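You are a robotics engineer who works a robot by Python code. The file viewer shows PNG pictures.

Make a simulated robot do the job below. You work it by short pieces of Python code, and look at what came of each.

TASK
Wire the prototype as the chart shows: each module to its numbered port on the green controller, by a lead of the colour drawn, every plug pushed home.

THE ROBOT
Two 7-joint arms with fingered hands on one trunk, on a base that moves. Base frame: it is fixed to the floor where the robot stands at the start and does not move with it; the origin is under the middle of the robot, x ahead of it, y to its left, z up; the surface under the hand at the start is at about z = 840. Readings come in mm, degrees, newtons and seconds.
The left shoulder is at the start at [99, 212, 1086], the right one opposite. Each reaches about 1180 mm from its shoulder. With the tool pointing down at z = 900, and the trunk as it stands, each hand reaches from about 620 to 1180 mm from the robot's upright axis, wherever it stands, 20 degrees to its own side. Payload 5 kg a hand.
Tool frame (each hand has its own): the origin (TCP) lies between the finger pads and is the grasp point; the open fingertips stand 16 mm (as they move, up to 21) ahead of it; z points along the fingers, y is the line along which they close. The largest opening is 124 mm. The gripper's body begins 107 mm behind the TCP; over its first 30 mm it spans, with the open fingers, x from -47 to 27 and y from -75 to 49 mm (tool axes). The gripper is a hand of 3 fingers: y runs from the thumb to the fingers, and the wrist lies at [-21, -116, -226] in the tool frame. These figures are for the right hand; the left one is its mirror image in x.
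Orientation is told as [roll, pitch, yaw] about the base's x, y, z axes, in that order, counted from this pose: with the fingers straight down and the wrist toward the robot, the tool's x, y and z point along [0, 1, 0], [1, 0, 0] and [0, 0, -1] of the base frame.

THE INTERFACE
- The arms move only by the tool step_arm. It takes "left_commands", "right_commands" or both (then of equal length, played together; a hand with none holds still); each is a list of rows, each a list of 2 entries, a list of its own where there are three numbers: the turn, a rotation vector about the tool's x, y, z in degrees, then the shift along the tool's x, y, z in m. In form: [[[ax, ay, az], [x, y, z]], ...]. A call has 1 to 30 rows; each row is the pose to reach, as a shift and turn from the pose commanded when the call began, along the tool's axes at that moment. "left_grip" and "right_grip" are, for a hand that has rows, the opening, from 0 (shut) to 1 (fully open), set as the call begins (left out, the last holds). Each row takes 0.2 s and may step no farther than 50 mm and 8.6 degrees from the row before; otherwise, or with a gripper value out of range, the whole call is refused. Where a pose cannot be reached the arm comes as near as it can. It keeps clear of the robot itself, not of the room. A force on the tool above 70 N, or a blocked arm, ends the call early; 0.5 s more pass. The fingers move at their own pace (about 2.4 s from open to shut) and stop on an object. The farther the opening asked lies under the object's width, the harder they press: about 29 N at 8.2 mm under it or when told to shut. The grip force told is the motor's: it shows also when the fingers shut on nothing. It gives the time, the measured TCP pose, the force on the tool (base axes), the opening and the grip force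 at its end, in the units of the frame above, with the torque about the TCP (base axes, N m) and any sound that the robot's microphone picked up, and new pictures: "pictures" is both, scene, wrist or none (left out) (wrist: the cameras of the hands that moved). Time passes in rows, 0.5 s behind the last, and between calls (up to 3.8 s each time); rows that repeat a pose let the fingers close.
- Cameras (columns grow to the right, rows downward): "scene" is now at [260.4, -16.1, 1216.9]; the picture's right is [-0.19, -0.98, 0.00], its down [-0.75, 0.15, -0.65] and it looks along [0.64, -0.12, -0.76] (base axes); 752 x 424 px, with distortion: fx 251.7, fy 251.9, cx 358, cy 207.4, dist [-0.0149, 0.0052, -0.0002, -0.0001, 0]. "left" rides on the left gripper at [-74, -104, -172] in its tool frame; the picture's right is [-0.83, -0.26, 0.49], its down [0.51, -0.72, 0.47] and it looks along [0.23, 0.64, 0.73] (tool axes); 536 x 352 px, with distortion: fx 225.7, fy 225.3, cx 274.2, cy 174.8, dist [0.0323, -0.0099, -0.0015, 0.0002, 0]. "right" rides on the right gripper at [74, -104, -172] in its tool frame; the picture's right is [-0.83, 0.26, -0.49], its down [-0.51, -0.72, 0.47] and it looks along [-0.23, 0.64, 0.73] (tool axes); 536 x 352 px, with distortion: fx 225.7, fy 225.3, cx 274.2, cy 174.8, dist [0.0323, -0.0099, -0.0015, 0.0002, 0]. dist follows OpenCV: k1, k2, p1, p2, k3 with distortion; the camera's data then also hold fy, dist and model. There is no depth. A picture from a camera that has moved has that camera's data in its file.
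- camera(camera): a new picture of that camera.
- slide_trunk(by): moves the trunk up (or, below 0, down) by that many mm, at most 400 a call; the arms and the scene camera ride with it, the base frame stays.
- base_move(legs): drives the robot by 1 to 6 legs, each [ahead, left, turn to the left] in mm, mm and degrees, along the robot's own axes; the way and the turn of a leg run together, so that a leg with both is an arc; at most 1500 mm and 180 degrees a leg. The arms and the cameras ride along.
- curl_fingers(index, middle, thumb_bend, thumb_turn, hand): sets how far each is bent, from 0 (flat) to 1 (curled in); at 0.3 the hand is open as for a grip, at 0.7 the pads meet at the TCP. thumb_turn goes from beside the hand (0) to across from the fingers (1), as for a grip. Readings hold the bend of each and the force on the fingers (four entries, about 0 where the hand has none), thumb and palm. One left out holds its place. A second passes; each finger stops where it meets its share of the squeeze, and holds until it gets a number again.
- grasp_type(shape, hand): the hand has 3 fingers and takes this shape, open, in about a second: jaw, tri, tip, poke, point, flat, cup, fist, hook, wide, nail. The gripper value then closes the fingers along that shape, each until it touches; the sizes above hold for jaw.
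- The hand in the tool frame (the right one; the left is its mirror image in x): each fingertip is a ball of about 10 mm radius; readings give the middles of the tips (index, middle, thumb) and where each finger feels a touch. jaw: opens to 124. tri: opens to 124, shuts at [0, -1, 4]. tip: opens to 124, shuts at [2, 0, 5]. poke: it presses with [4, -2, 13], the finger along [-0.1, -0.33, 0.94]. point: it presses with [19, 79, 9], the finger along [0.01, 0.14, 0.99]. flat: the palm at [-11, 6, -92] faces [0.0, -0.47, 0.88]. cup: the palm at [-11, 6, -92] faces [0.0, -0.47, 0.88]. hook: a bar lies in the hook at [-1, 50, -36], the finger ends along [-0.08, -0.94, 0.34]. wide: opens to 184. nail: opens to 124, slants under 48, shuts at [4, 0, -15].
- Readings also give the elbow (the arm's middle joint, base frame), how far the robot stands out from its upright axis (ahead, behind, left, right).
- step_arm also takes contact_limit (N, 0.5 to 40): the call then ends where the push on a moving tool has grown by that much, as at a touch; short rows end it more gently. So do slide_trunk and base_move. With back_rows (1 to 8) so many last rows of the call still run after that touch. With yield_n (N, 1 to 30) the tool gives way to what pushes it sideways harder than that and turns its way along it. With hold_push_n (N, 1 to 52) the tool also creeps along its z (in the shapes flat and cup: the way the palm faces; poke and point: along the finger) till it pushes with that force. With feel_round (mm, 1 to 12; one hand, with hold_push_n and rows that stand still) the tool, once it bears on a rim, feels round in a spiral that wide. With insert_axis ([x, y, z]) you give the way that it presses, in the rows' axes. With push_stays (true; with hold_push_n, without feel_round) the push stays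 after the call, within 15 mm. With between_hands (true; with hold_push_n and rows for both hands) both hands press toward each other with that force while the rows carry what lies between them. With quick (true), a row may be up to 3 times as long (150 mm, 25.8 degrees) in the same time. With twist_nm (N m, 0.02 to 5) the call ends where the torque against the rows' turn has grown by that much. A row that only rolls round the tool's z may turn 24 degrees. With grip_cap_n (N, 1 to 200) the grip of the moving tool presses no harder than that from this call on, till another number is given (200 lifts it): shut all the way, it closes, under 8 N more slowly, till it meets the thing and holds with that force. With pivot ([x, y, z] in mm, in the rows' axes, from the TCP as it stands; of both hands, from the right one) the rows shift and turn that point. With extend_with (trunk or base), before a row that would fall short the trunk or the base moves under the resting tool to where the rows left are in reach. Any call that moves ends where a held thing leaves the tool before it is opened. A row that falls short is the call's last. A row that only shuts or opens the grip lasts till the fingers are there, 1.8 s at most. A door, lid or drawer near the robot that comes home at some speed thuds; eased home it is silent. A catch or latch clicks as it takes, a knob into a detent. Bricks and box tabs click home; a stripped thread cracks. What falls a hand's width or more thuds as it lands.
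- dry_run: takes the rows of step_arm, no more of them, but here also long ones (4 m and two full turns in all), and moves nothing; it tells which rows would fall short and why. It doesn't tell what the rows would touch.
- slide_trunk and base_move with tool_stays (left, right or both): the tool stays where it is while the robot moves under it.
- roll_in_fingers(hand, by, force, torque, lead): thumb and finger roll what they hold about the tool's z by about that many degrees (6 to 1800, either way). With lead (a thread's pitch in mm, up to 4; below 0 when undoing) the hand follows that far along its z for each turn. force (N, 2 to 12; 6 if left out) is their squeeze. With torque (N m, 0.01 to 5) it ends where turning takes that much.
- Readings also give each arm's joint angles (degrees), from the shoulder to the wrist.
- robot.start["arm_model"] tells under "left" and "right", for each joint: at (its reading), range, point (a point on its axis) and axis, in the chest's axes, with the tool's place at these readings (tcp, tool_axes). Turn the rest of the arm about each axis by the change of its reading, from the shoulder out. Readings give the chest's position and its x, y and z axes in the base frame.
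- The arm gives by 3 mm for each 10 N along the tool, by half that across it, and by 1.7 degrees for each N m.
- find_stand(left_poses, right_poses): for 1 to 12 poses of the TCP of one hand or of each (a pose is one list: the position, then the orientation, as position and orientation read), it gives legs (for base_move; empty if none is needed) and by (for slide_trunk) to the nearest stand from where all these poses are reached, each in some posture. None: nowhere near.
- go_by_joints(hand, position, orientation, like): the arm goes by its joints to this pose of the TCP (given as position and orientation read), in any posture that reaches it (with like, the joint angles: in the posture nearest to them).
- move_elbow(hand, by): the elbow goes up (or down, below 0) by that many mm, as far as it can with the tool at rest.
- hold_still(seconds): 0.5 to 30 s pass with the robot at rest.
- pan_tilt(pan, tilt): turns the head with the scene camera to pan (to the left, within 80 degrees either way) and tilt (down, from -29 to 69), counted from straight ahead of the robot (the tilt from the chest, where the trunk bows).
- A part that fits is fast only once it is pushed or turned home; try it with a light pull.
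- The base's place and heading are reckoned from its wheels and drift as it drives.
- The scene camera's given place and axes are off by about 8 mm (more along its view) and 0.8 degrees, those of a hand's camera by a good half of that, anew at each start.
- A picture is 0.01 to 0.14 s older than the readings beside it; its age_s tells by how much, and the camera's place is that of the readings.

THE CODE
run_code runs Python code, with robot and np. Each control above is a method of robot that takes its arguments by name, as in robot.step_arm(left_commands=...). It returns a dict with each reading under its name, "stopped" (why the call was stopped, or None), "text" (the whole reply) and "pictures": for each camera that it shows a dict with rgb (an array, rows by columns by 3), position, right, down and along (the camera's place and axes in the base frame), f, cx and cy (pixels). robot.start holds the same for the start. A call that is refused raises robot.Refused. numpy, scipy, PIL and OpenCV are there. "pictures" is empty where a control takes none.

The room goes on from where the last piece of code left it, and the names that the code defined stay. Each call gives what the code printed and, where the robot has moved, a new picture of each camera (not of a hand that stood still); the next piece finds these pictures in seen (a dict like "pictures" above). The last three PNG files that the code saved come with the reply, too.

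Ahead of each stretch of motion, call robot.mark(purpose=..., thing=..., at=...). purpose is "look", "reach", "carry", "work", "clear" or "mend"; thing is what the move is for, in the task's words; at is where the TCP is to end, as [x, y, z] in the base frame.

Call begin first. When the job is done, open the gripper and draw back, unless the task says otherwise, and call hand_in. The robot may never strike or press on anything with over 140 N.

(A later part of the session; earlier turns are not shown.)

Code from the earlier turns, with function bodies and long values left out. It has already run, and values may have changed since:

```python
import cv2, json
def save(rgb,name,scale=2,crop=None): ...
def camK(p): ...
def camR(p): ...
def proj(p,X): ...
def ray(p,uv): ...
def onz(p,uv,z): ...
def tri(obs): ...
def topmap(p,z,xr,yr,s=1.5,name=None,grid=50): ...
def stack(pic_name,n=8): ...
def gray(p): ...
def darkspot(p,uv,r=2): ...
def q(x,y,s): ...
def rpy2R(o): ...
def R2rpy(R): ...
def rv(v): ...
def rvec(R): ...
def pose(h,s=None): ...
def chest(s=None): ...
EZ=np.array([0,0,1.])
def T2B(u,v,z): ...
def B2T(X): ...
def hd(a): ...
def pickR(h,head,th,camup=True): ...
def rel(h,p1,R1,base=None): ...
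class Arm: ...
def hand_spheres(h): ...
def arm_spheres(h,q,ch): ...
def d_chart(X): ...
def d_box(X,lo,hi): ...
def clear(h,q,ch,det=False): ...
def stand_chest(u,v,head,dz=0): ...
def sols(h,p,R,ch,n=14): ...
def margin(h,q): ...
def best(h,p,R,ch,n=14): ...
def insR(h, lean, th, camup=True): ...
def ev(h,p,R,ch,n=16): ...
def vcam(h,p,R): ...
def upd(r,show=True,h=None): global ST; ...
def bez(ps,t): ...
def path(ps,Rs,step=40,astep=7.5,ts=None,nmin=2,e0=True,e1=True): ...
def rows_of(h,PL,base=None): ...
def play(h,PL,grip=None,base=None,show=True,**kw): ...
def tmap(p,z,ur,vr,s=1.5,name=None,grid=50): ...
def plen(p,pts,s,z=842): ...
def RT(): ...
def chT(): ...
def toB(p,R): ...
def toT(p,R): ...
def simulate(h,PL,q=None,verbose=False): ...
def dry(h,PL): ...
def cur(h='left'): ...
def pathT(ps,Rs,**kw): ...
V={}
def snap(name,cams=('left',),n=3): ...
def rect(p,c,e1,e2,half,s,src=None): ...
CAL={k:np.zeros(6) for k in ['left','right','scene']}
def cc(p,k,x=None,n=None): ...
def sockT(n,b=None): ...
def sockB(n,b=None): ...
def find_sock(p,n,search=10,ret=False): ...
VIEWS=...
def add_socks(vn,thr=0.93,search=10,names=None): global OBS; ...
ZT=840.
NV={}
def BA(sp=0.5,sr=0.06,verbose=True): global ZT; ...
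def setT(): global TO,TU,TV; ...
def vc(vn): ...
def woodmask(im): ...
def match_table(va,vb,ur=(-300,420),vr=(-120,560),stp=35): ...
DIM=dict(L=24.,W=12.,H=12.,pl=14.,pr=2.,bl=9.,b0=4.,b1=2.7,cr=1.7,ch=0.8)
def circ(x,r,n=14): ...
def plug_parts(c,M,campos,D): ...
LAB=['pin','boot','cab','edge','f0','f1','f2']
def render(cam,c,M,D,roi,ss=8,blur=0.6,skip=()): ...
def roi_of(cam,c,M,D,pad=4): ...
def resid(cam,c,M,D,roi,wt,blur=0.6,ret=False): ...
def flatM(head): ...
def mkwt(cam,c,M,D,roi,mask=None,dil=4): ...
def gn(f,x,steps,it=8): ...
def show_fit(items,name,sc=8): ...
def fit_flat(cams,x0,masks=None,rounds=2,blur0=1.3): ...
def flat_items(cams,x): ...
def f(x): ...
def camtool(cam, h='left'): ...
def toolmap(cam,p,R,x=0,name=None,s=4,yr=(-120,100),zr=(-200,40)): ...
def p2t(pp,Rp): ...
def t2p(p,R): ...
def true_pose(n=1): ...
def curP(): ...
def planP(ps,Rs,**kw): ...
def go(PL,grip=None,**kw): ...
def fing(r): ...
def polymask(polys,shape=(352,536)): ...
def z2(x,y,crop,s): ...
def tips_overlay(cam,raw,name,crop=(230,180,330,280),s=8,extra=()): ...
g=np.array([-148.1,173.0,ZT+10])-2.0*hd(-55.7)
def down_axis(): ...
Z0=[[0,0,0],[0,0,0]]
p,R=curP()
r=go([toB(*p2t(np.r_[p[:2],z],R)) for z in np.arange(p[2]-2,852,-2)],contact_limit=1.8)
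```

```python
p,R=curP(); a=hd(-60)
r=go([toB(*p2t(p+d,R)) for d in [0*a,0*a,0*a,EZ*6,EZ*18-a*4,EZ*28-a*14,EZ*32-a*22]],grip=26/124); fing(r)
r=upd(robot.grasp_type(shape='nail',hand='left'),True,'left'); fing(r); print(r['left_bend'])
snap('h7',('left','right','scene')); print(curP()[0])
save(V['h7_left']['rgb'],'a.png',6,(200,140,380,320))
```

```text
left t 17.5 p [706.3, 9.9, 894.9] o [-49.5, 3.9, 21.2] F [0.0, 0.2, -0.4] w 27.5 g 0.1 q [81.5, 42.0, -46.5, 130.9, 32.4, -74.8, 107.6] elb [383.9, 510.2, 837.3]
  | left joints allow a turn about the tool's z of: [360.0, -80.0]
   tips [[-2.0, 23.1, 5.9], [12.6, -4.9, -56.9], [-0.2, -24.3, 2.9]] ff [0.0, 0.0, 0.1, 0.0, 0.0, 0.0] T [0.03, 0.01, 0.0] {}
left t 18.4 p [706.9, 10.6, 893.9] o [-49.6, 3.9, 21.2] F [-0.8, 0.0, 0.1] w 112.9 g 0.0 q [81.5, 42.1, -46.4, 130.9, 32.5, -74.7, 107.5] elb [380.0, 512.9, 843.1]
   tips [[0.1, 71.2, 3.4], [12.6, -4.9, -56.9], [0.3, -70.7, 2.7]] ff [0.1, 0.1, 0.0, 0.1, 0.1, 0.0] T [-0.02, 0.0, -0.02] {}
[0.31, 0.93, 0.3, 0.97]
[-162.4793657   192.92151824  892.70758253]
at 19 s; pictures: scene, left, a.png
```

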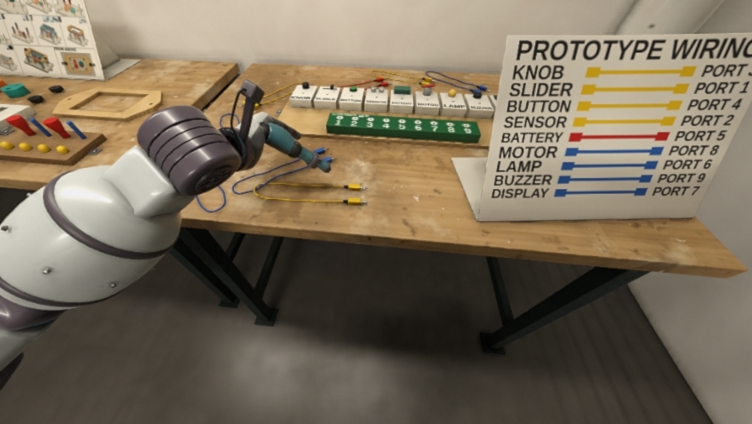

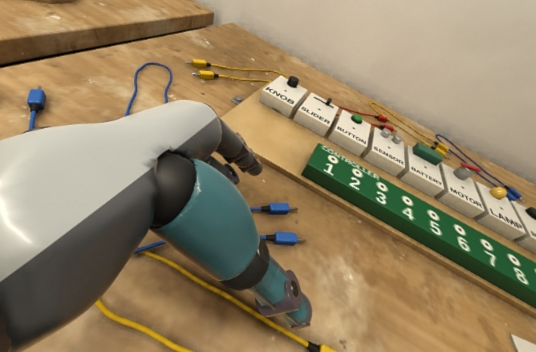

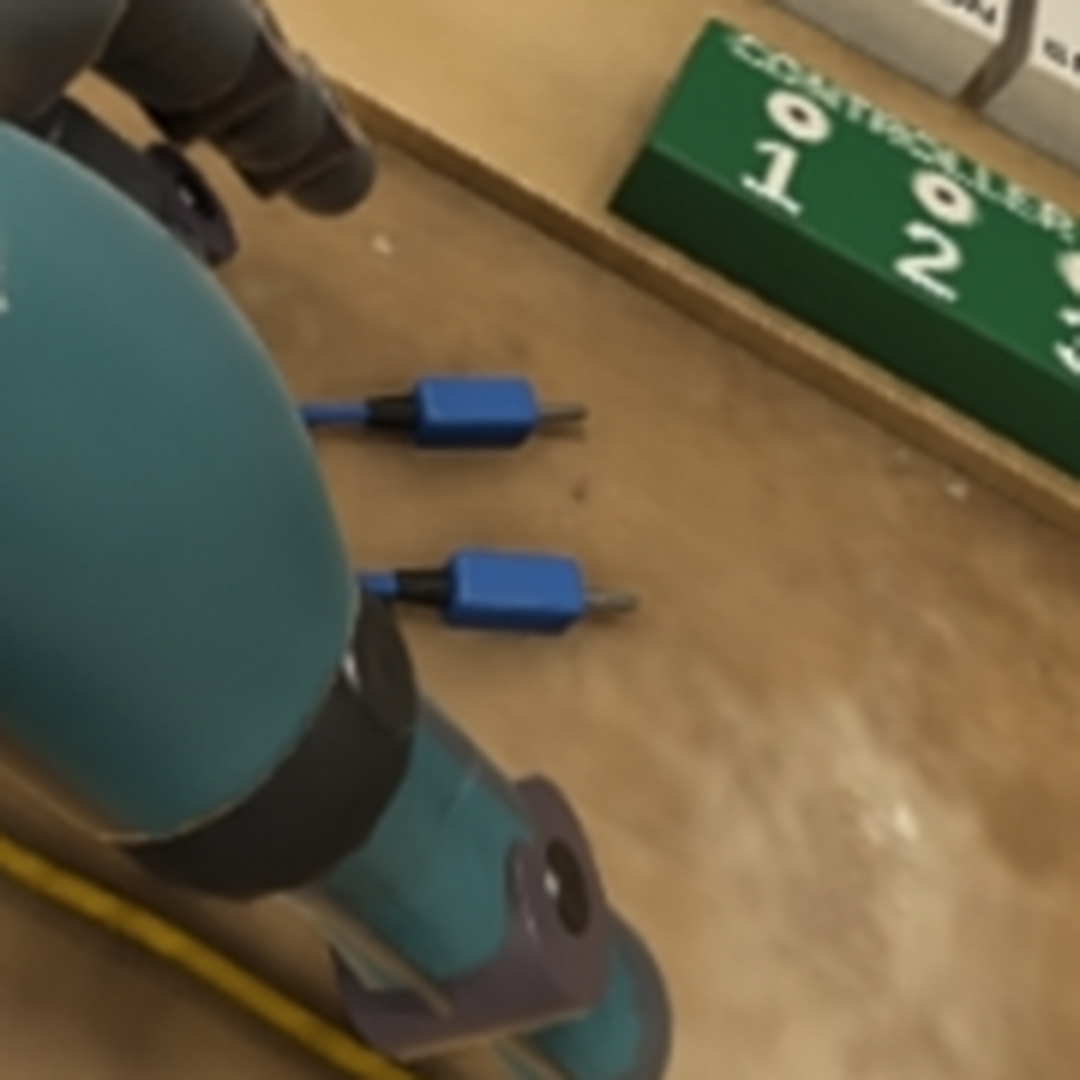

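```python
def footprint(cam,c,M,D,roi,ss=4):
    x0,y0,x1,y1=roi; w,h=x1-x0,y1-y0; lab=np.zeros((h*ss,w*ss),np.uint8)
    for n,P in plug_parts(c,M,np.asarray(cam['position']),D):
        if n[0]=='f': continue
        P=P.copy(); P[:,2]=ZT
        uv=((proj(cam,P)-[x0,y0]+0.5)*ss-0.5); cv2.fillConvexPoly(lab,cv2.convexHull((uv*16).round().astype(np.int32)),255,cv2.LINE_8,4)
    return cv2.resize(lab.astype(np.float32)/255,(w,h),interpolation=cv2.INTER_AREA)
def resid(cam,c,M,D,roi,wt,blur=0.6,ret=False,shadow=True):
    x0,y0,x1,y1=roi; m=render(cam,c,M,D,roi,blur=blur); I=np.asarray(cam.get('rgbf',cam['rgb']),float)[y0:y1,x0:x1]
    bg=1-m.sum(2); yy,xx=np.mgrid[-1:1:I.shape[0]*1j,-1:1:I.shape[1]*1j]; B=[bg,bg*xx,bg*yy]
    if shadow:
        fp=footprint(cam,c,M,D,roi); k=cam['f']/np.linalg.norm(c-cam['position'])
        B+=[bg*cv2.GaussianBlur(fp,(0,0),max(1.8*k,.7)),bg*cv2.GaussianBlur(fp,(0,0),5*k)]
    A=np.concatenate([m,np.stack(B,-1)],-1).reshape(-1,len(LAB)+len(B)); w=wt.ravel()[:,None]
    Aw=A*w; col=np.linalg.solve(Aw.T@Aw+0.02*np.eye(A.shape[1]),Aw.T@(I.reshape(-1,3)*w)+0.02*I.mean((0,1))*(np.arange(A.shape[1])<len(LAB)+1)[:,None])
    if ret: return I,(A@col).reshape(I.shape)
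    return ((A@col-I.reshape(-1,3))*w).ravel()
VIEWS['l3']=('left',V['h7_left']); print(add_socks('l3',0.9,6)); BA(verbose=False); print(CAL['left'].round(2),ZT,NV['l3'].round(2))
cam=vc('l3'); cr=(200,140)
xs=[]
for pt,h0 in [((516,590),-61),((476,412),-55)]:
    c=B2T(onz(cam,z2(*pt,cr,6),ZT+6))[0]; x,e=fit_flat([cam],[c[0],c[1],h0]); print(x.round(1),e); xs.append(x)
keys=['L','W','H','pl','pr','bl','ch','b0','b1']
prep=[]
for x in xs:
    c=T2B(*x[:2],ZT+5.5); M=flatM(x[2]); r=roi_of(cam,c,M,DIM,6); prep.append((r,mkwt(cam,c,M,DIM,r,None,3)))
def f(x):
    D={**DIM,**dict(zip(keys,x[:9]))}; return np.concatenate([resid(cam,T2B(x[9+3*i],x[10+3*i],ZT+D['H']/2),flatM(x[11+3*i]),D,r,w) for i,(r,w) in enumerate(prep)])
x,r=gn(f,np.r_[[DIM[k] for k in keys],np.concatenate(xs)],[.3]*4+[.2,.4,.3,.3,.3]+[.3,.3,1]*2,8); print(dict(zip(keys,x[:9].round(2))),x[9:].round(1))
show_fit(flat_items([cam],xs[0])+flat_items([cam],xs[1]),'a.png')
```

```text
['p1', 'p3', 'p4', 'p5', 'p6', 'p7', 'p8', 'm1', 'm2', 'm3', 'm4', 'm5', 'm6', 'm7']
[ 1.49 -1.69  5.78 -0.3  -0.01  0.19] 841.2647406226115 [-0.28 -0.59 -0.04  0.04 -0.02 -0.02]
[-137.8  171.9  -60.3] 7.208649957214864
[-105.4  194.4  -53.9] 6.962337168315204
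{'L': np.float64(24.17), 'W': np.float64(9.6), 'H': np.float64(9.06), 'pl': np.float64(14.62), 'pr': np.float64(1.65), 'bl': np.float64(10.91), 'ch': np.float64(-0.43), 'b0': np.float64(3.37), 'b1': np.float64(2.39)} [-137.   171.7  -60.3 -104.5  194.2  -54.1]
at 19 s; pictures: a.png
```

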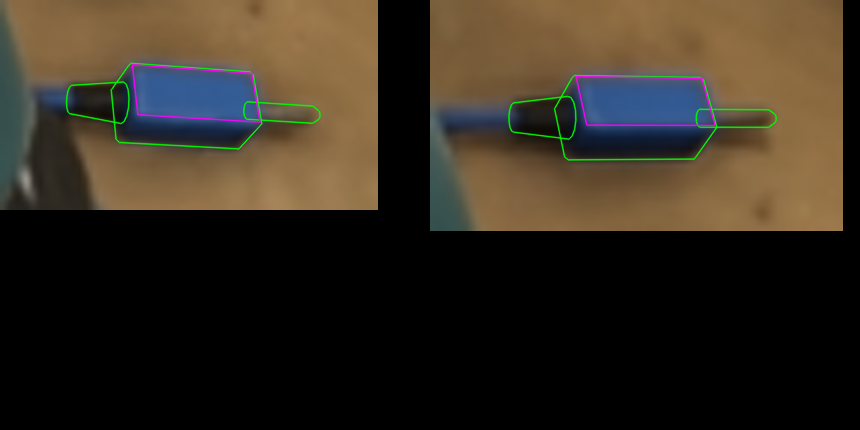

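```python
DIM.update(ch=1.1,L=25.2,pl=14.8)
PM=np.array([-3.,0,-10.]); PQ=rv([0,0,4.0])
x=xs[0]; th=48; Rp=pickR('left',x[2],th); g=np.array([x[0],x[1],ZT+10])-2.0*hd(x[2])
p,R=curP(); print(p,g)
robot.mark(purpose='reach',thing='blue lead, first plug',at=T2B(*g).round().tolist())
PL=planP([p,g+[0,0,45],g+[0,0,27]],[R,Rp],step=5.5); print(len(PL))
r=go(PL,grip=22/124); fing(r); print(r['left_bend'])
snap('h8',('left','right')); print(curP()[0])
def tips_now():
    r=robot.dry_run(left_commands=[Z0]); ft=np.array(r['left fingertips at the last pose, as now bent (base frame)']); p,R=pose('left'); return ((ft-p)@R).round(1).tolist()
print(tips_now())
p,R=true_pose(); toolmap(cc(V['h8_right'],'right',None,NV['r1']),p,R,0,'b.png',7,(-80,80),(-110,30))
save(V['h8_left']['rgb'],'a.png',8,(210,160,340,290))
```

```text
[-167.66730917  201.62827356  902.6997577 ] [-138.78107541  173.67597542  851.26474062]
11
left t 23.9 p [725.4, -25.2, 869.2] o [-47.9, 3.2, 14.9] F [-0.1, -0.3, -0.4] w 22.7 g 0.1 q [83.0, 38.8, -49.7, 125.1, 34.2, -69.8, 100.8] elb [399.3, 489.0, 836.3]
  | left joints allow a turn about the tool's z of: [60.0, -90.0]
   tips [[-4.4, 18.7, -14.8], [13.6, -4.2, -58.5], [-2.8, -22.4, -17.1]] ff [0.0, 0.0, 0.2, 0.0, 0.1, 0.0] T [-0.01, 0.01, -0.01] {}
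[0.73, 0.94, 0.5, 1.0]
[-136.7718565   173.44984082  878.15993489]
[[-4.6, 18.7, -15.6], [12.5, -3.9, -58.1], [-2.5, -23.0, -17.5]]
at 24 s; pictures: scene, left, b.png, a.png
```

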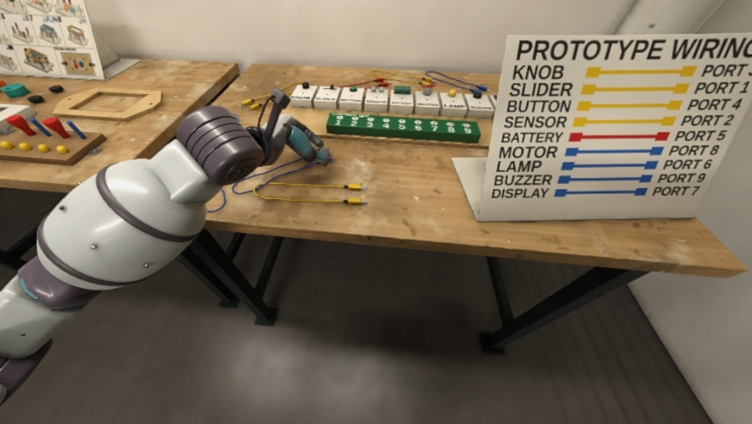

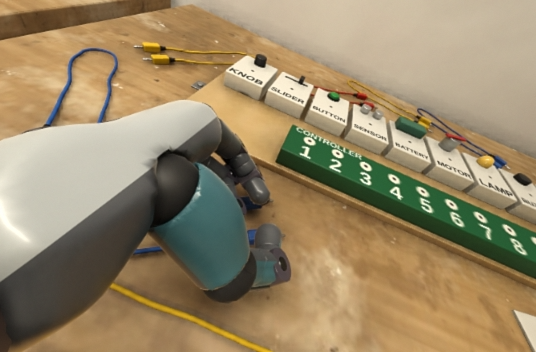

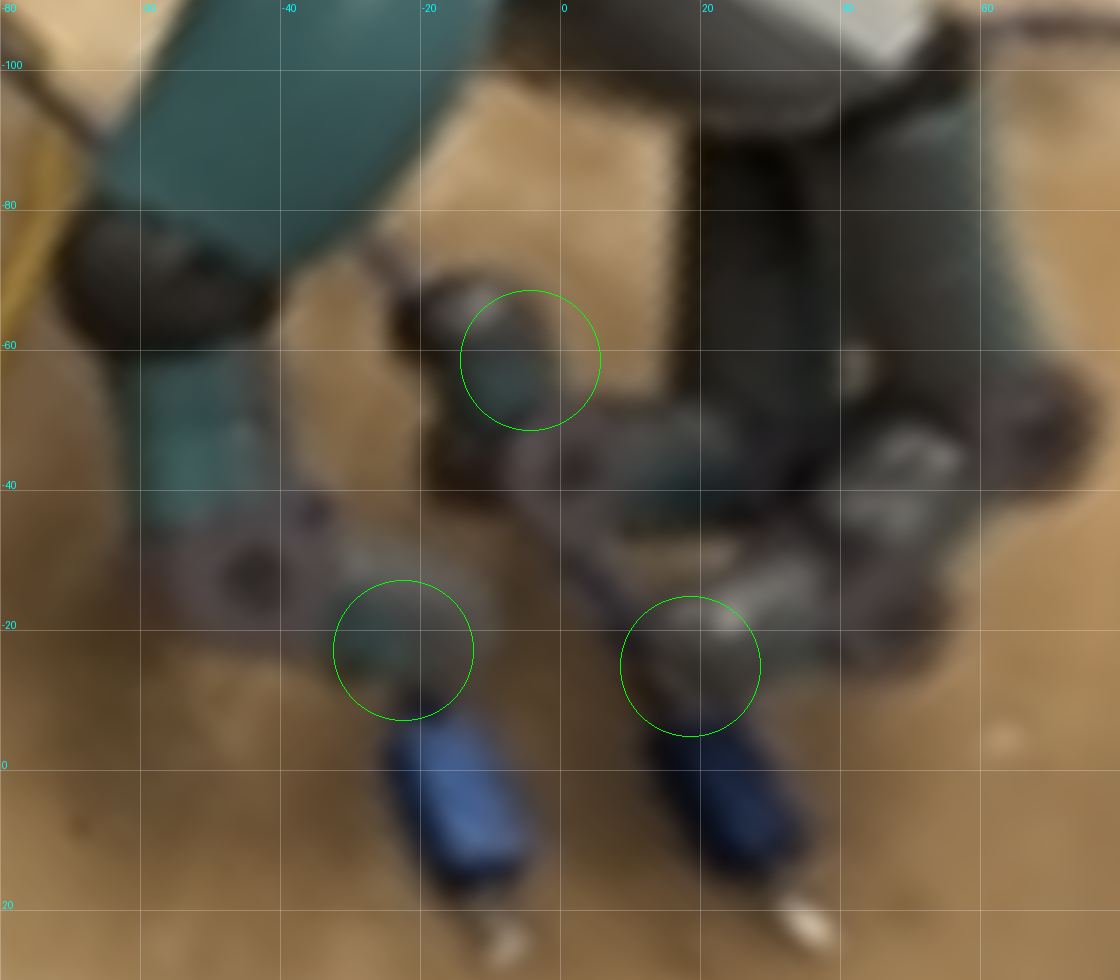

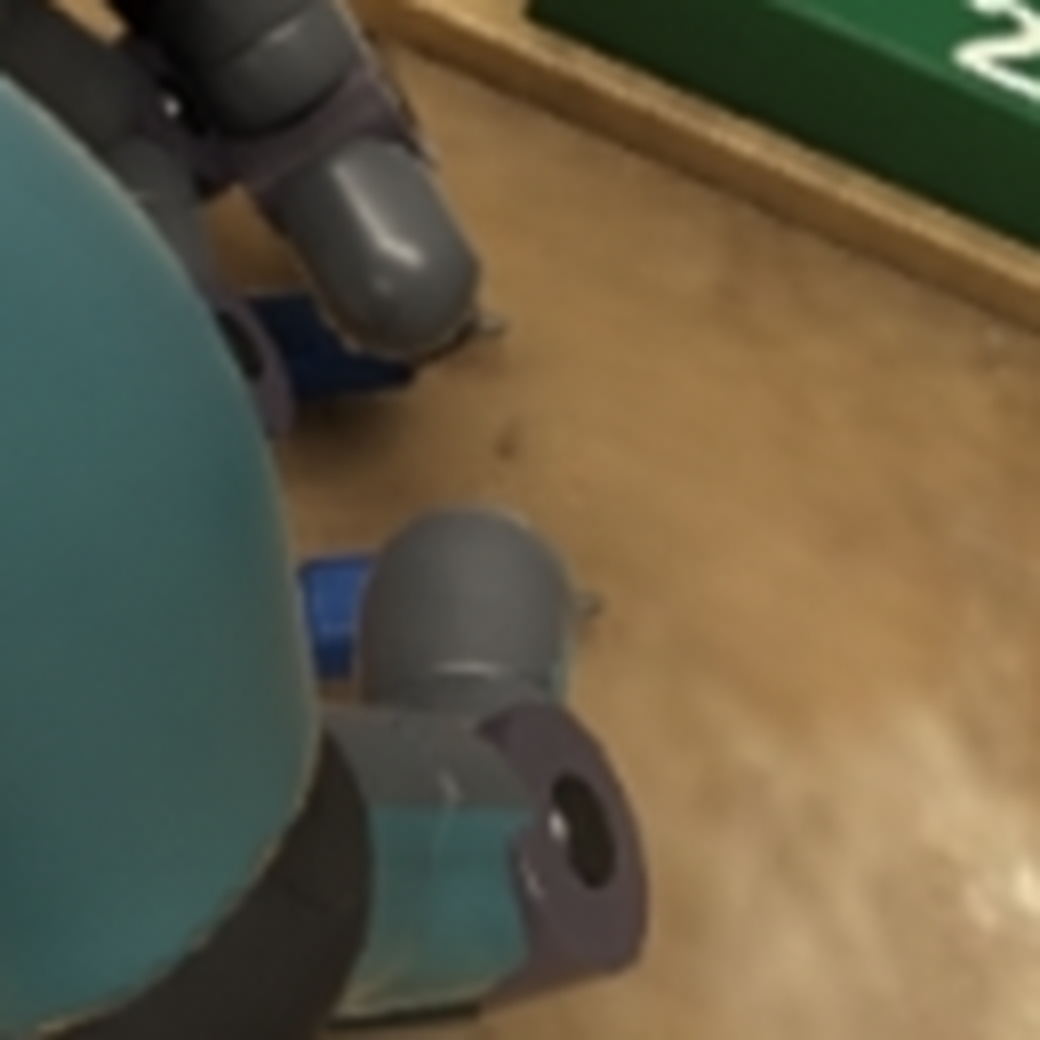

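```python
PM=np.array([-3.6,-1.5,-14.0]); PQ=rv([0,0,3.0])@rv([2.5,0,0])
x=xs[0]; th=48; Rp=pickR('left',x[2],th); a=hd(x[2]); sy=Rp[:,1]; Rt=Rp@PQ.T
c=np.array([x[0],x[1],ZT]); IT=np.array([-0.8,35.5,4.5])
p0,R0_=toT(*true_pose())
def at_index(lat,h,al=-3): return c+sy*lat+a*al+EZ*h-Rt@IT
pts=[p0,at_index(19.5,44),at_index(19.5,38),at_index(19.5,27),at_index(19.5,18),at_index(20,15.5),at_index(25,15.2),at_index(33,15.2),at_index(41,15.2)]
pts[0]=(pts[0]+pts[1])/2
print(np.round(pts,1))
robot.mark(purpose='reach',thing='blue lead, first plug (making room beside it)',at=T2B(*g).round().tolist())
r=go([toB(p,Rt) for p in pts],grip=52/124); fing(r)
snap('h9',('left','right')); print(tips_now())
p,R=toT(*true_pose()); print('index',p+R@np.array(r['left_fingertips'][0])-c, 'thumb',p+R@np.array(r['left_fingertips'][2])-c)
save(V['h9_left']['rgb'],'a.png',8,(210,160,340,290))
save(V['h9_right']['rgb'],'b.png',12,(90,155,180,235))
```

```text
[[-144.2  168.2  878.6]
 [-154.   167.8  888. ]
 [-154.   167.8  882. ]
 [-154.   167.8  871. ]
 [-154.   167.8  862. ]
 [-153.6  168.1  859.5]
 [-149.3  170.5  859.2]
 [-142.3  174.5  859.2]
 [-135.4  178.5  859.2]]
left t 26.1 p [728.0, -14.5, 859.8] o [-48.1, 0.5, 15.9] F [-1.0, 0.1, 0.0] w 51.1 g 0.2 q [81.7, 40.3, -50.5, 125.7, 30.4, -67.6, 101.5] elb [383.4, 499.6, 834.9]
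  | left joints allow a turn about the tool's z of: [360.0, -90.0]
   tips [[-1.2, 36.0, -11.6], [12.8, -4.0, -58.0], [-2.4, -35.9, -13.0]] ff [0.0, 0.0, 0.0, 0.0, 0.1, 0.0] T [0.0, -0.02, 0.0] {}
[[-1.6, 35.2, -11.0], [12.8, -4.5, -56.5], [-2.8, -36.6, -11.6]]
index [29.02133898 34.60945863 27.02287488] thumb [-31.06258612  -4.85109862  29.43043928]
at 26 s; pictures: scene, left, a.png, b.png
```

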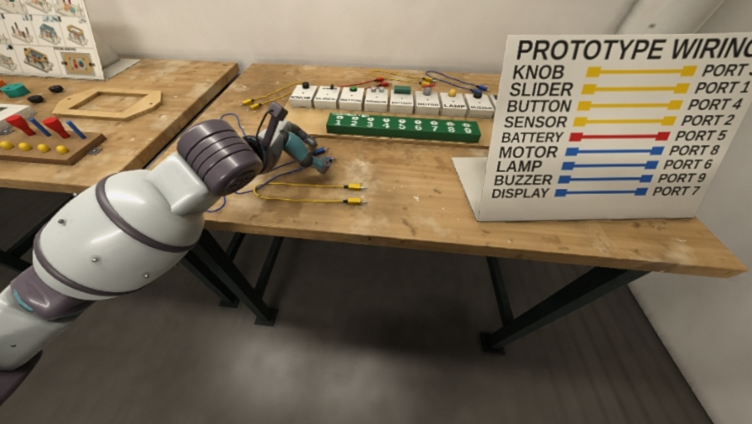

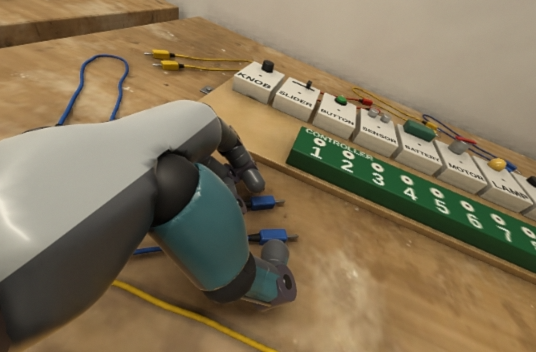

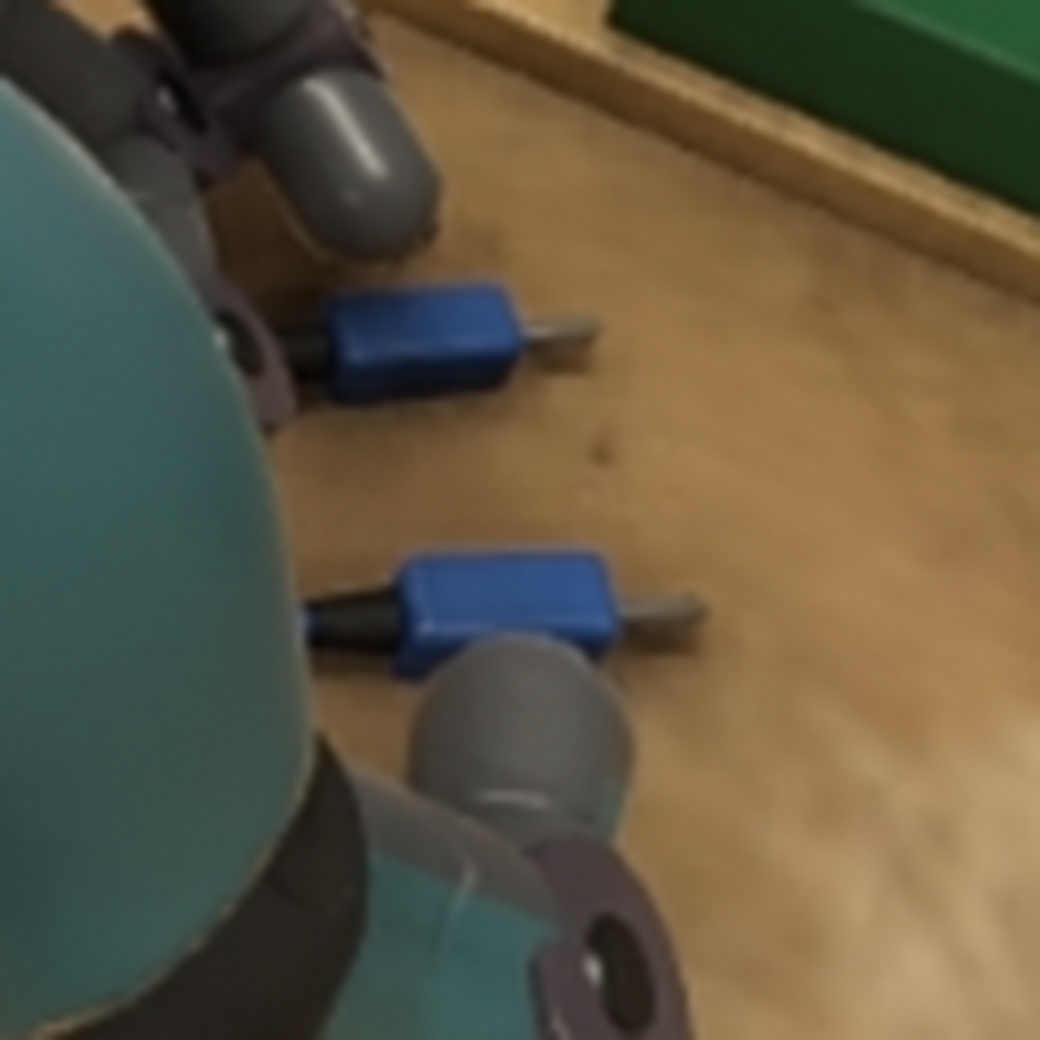

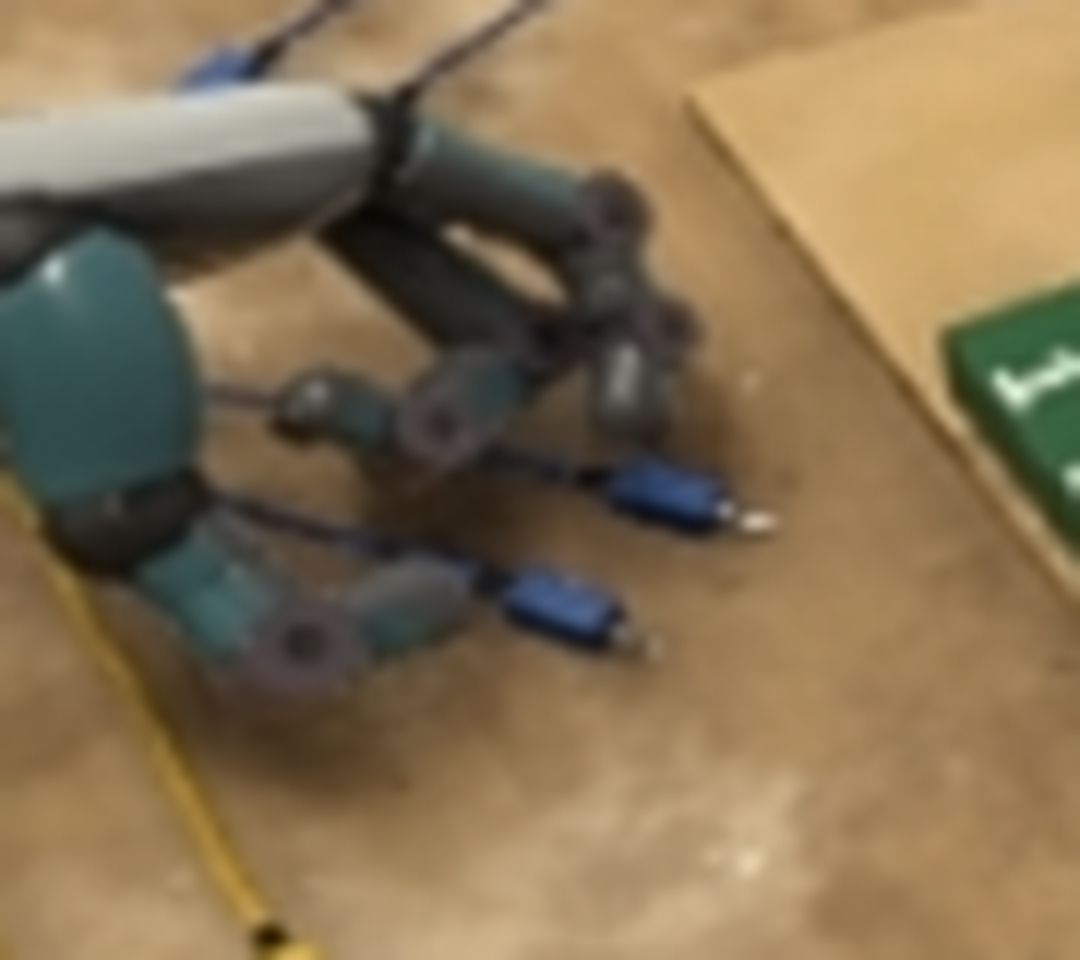

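```python
PM=np.array([-3.6,-1.8,-16.0])  # middle of the two tip centres, nail shape
g=c+a*(-1.0)+sy*(-2.0)
p,R=curP(); print(p-c)
robot.mark(purpose='reach',thing='blue lead, first plug',at=T2B(*(g+EZ*11)).round().tolist())
r=go([toB(*p2t(x_,Rp)) for x_ in [p*0.7+0.3*(g+EZ*27),p*0.3+0.7*(g+EZ*27),g+EZ*26,g+EZ*23]],grip=22/124); fing(r)
p,R=curP(); print(p-g)
r=go([toB(*p2t(g+EZ*h,Rp)) for h in np.arange(21,5,-2.)],contact_limit=3); fing(r)
snap('h10',('left','right')); print(curP()[0]-g)
save(V['h10_left']['rgb'],'a.png',8,(210,160,340,290))
save(V['h10_right']['rgb'],'b.png',12,(90,155,180,235))
```

```text
[-3.40059521 15.17927093 32.0474136 ]
left t 27.4 p [724.0, -30.6, 850.1] o [-47.8, 0.7, 16.0] F [-0.4, 0.5, -1.0] w 24.0 g 1.4 q [81.2, 38.4, -51.4, 125.5, 28.3, -68.8, 102.0] elb [392.1, 488.7, 825.0]
  | left joints allow a turn about the tool's z of: [360.0, -90.0]
   tips [[-5.2, 19.4, -14.3], [12.8, -4.0, -58.0], [-2.6, -24.5, -17.7]] ff [0.0, 0.1, 0.0, 0.0, 0.0, 0.0] T [-0.04, 0.04, 0.02] {}
[-0.67662559 -0.89578715 22.31069211]
left t 28.8 p [724.9, -29.5, 847.2] o [-47.7, 0.6, 16.1] F [0.6, -0.6, 1.8] w 22.9 g 0.0 q [80.8, 38.5, -51.3, 125.4, 28.0, -68.4, 101.8] elb [390.3, 484.0, 819.1]
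STOPPED: stopped in row 5 (left hand): the force on the tool changed by as much as was asked; the commanded pose now lies on the row's line, as far along as the tool got
  | left joints allow a turn about the tool's z of: [360.0, -90.0] | stopped in row 5 (left hand): the force on the tool changed by as much as was asked; the commanded pose now lies on the row's line, as far along as the tool got
   tips [[-5.0, 20.6, -15.9], [12.8, -4.0, -58.0], [-3.4, -21.7, -15.4]] ff [2.9, 0.0, 0.0, 0.0, 0.0, 0.0] T [0.04, -0.05, -0.02] {'left_touch': [[5.0, 40.5, -20.7], None, None]}
[-0.58389478  0.42253345 18.98306726]
at 29 s; pictures: scene, left, a.png, b.png
```

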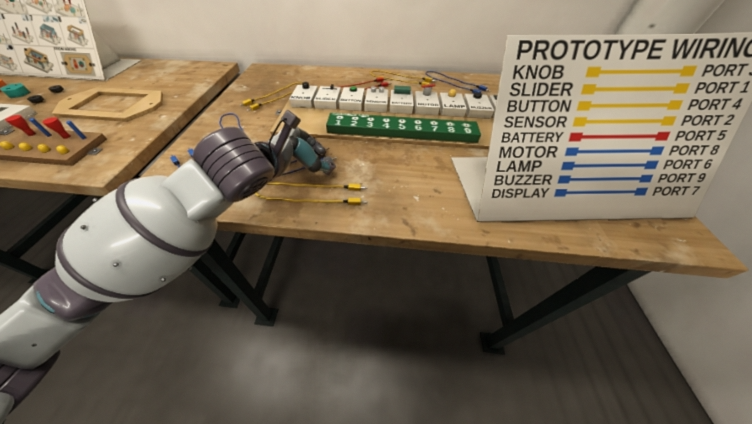

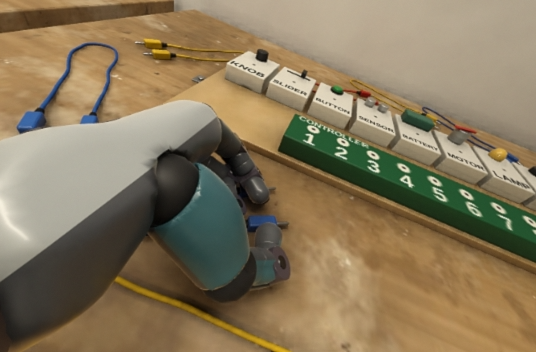

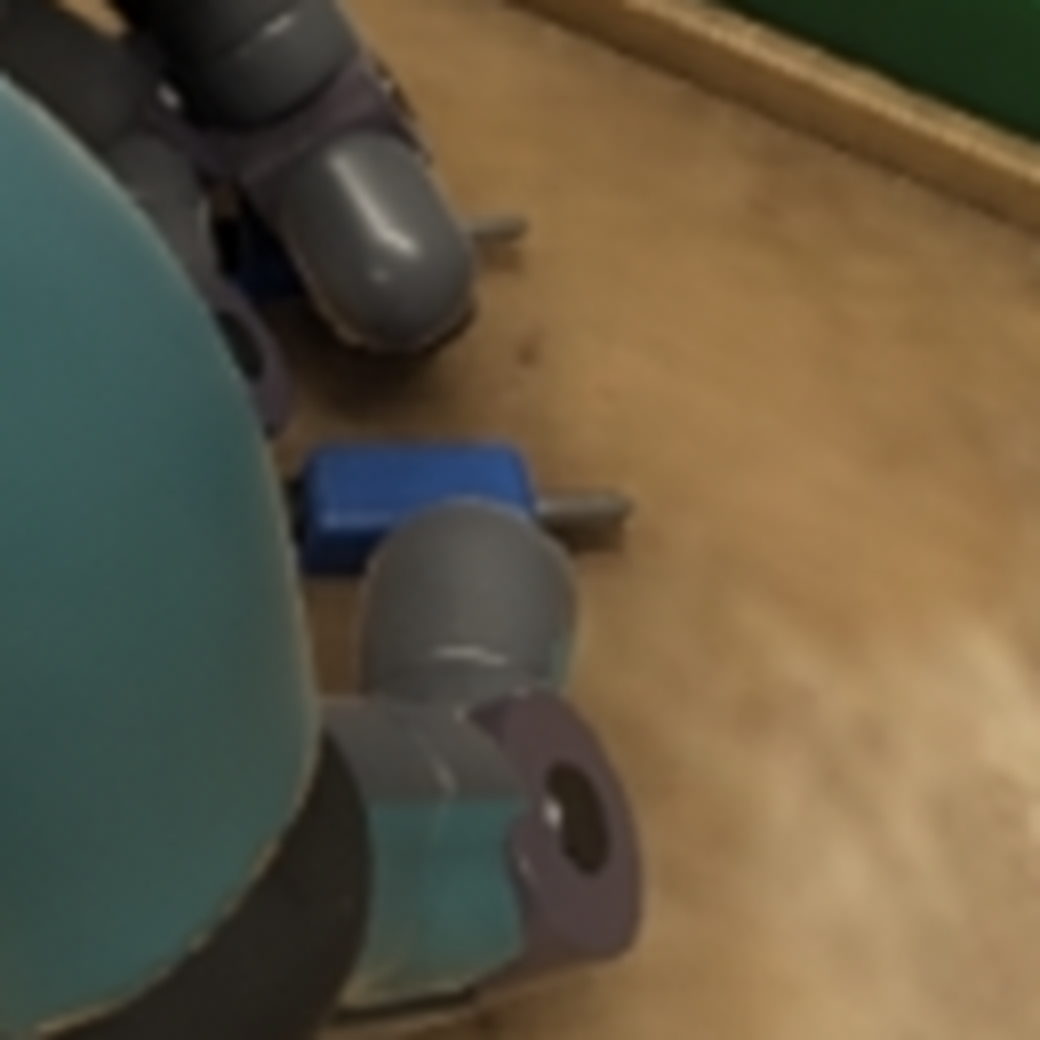

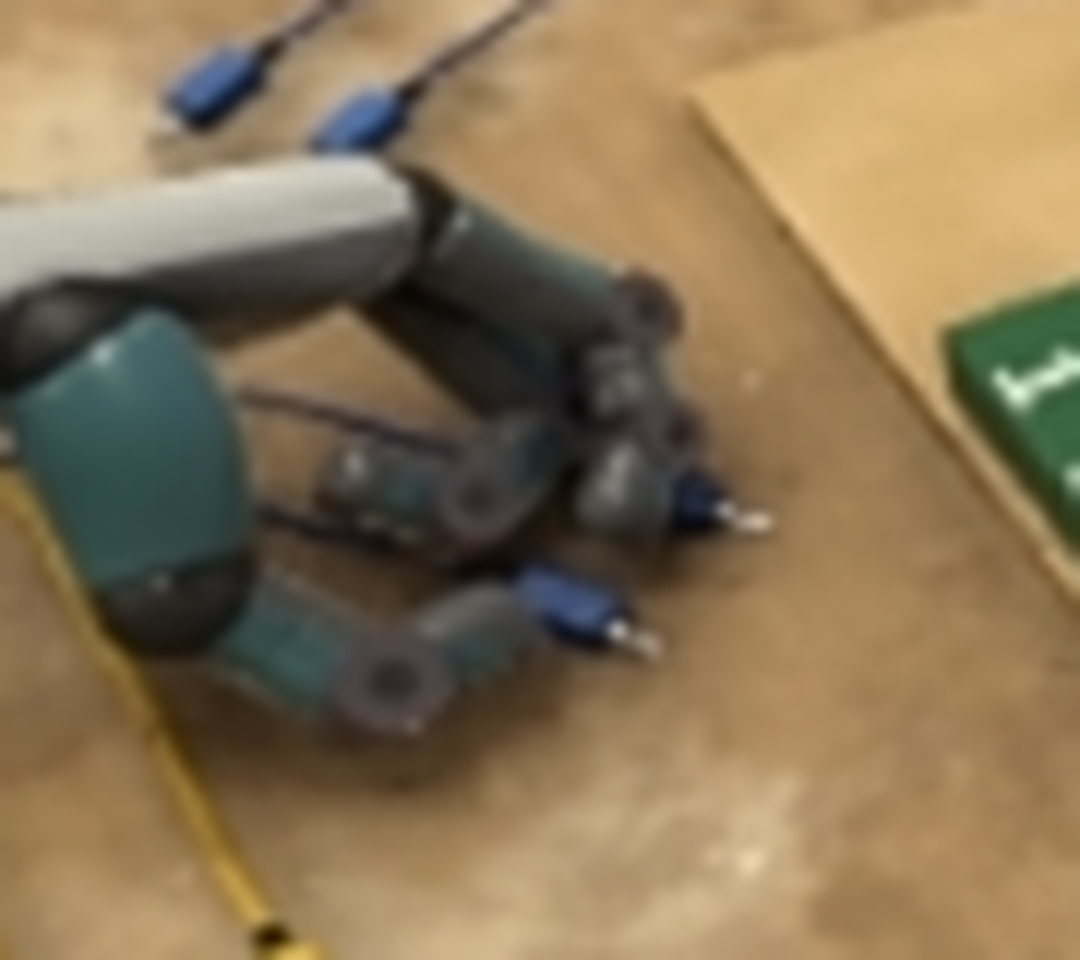

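```python
for nm in ['h2','h3','h4','h5','h6','h10']:
    st=V[nm+'_st']; p,R=toT(*camtool(V[nm+'_left'])); pr,Rr=toT(*pose('left',st))
    print(nm,'read-cam',(pr-p).round(1),'tips z',[round((p+R@np.array(t))[2]-ZT,1) for t in st['left_fingertips']],'touch',[None if t is None else (p+R@np.array(t)-[0,0,ZT]).round(1).tolist() for t in st.get('left_touch',[])])
p,R=true_pose(); toolmap(cc(V['h10_right'],'right',None,NV['r1']),p,R,-12,'b.png',7,(-80,80),(-110,30))
save(V['h10_left']['rgb'],'a.png',18,(235,175,295,240))
```

```text
h2 read-cam [-0.8 -0.1 -0.7] tips z [np.float64(13.9), np.float64(43.8), np.float64(17.6)] touch [[-120.0, 199.6, 11.2], None, None]
h3 read-cam [ 1.5  0.8 -1.2] tips z [np.float64(12.2), np.float64(41.2), np.float64(14.0)] touch [[-131.5, 185.9, -0.3], None, None]
h4 read-cam [0.4 0.9 0.5] tips z [np.float64(14.5), np.float64(48.9), np.float64(12.8)] touch [[-146.2, 176.9, 12.2], None, [-155.4, 171.7, 11.4]]
h5 read-cam [-0.3  1.3  0.2] tips z [np.float64(67.8), np.float64(103.9), np.float64(67.7)] touch [[-141.4, 178.7, 57.9], None, [-151.3, 175.5, 60.6]]
h6 read-cam [ 0.2  1.5 -0.1] tips z [np.float64(20.3), np.float64(56.3), np.float64(20.2)] touch [[-141.9, 177.3, 9.6], None, [-150.7, 175.8, 13.1]]
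h10 read-cam [0.1 0.6 0.4] tips z [np.float64(19.8), np.float64(35.0), np.float64(18.6)] touch [[-110.4, 203.2, 15.4], None, None]
at 29 s; pictures: b.png, a.png
```

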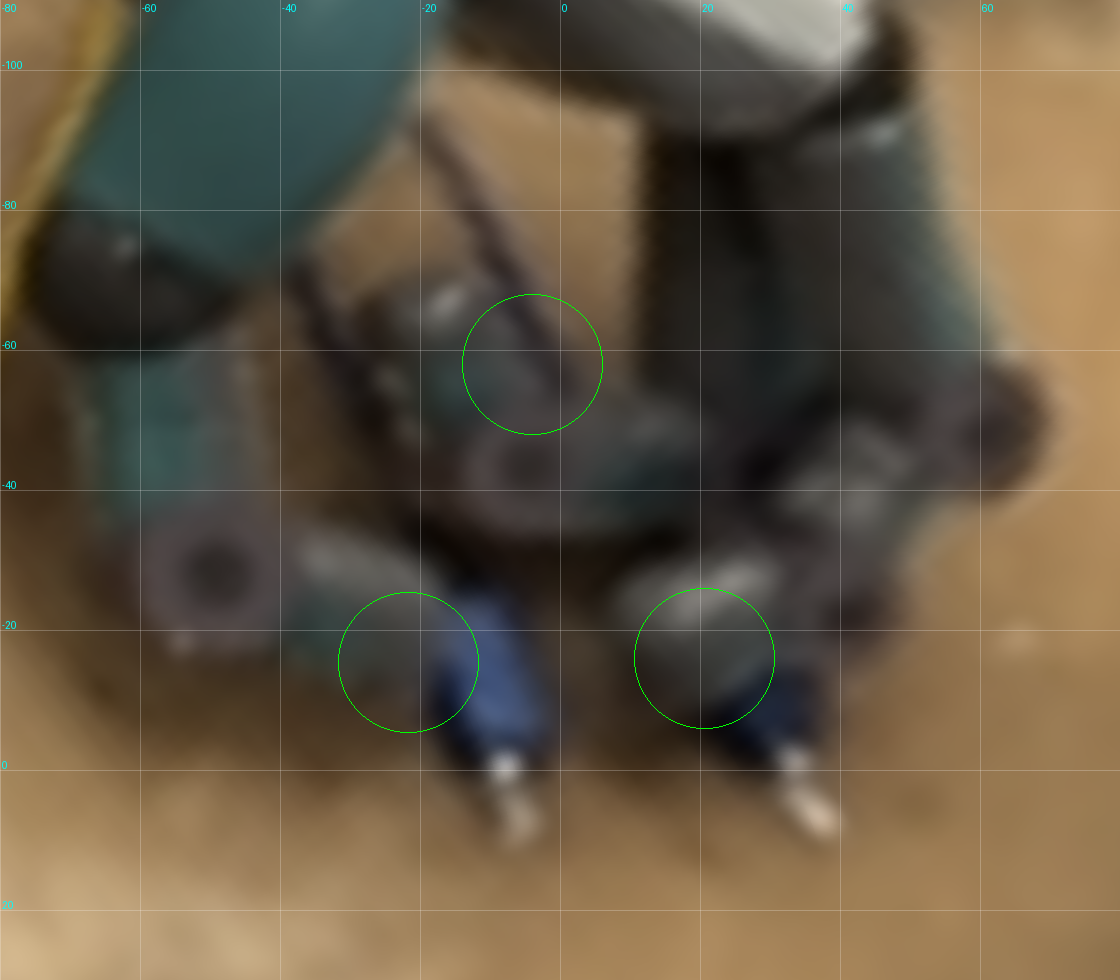

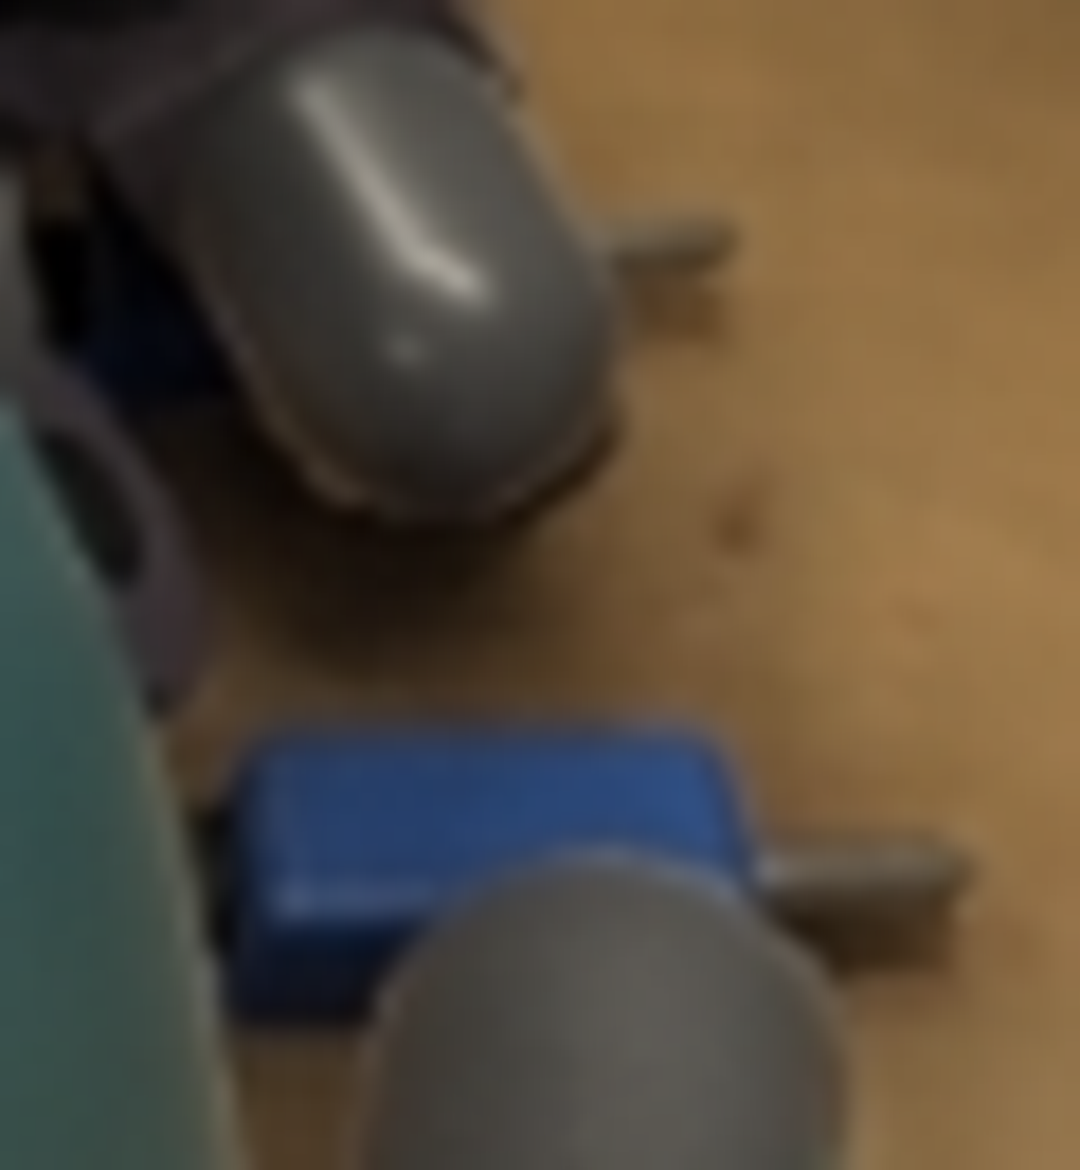

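```python
p,R=curP(); h0=p[2]-ZT; b=np.r_[p[:2],ZT]
pts=[b+sy*l+EZ*h for l,h in [(0,h0+1.0),(-4,h0+1.0),(-8,h0+0.8),(-13,h0+0.2),(-18,h0-1.5),(-22,h0-3),(-21,h0-4),(-18,h0-5),(-18,h0-7),(-18,h0-9),(-18,h0-11),(-18,h0-13)]]
r=go([toB(*p2t(x_,Rp)) for x_ in pts],contact_limit=3.5); fing(r)
snap('h11',('left','right')); print(curP()[0]-b,(curP()[0]-b)@sy)
save(V['h11_left']['rgb'],'a.png',8,(210,160,340,290))
save(V['h11_right']['rgb'],'b.png',12,(90,155,180,235))
```

```text
left t 30.8 p [706.5, -31.6, 845.8] o [-47.7, 0.3, 16.1] F [0.0, 0.2, 0.9] w 23.5 g 0.0 q [79.5, 38.5, -51.2, 127.9, 26.4, -70.0, 102.7] elb [384.7, 488.9, 815.0]
STOPPED: stopped in row 7 (left hand): the force on the tool changed by as much as was asked; the commanded pose now lies on the row's line, as far along as the tool got
  | left joints allow a turn about the tool's z of: [360.0, -90.0] | stopped in row 7 (left hand): the force on the tool changed by as much as was asked; the commanded pose now lies on the row's line, as far along as the tool got
   tips [[-5.0, 20.6, -15.9], [12.8, -4.0, -58.0], [-3.4, -21.7, -15.4]] ff [0.0, 0.0, 0.0, 0.0, 0.0, 0.1] T [0.04, 0.0, -0.01] {}
[-16.07435002  -8.23881411  19.25460209] -18.04449623017009
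at 31 s; pictures: scene, left, a.png, b.png
```

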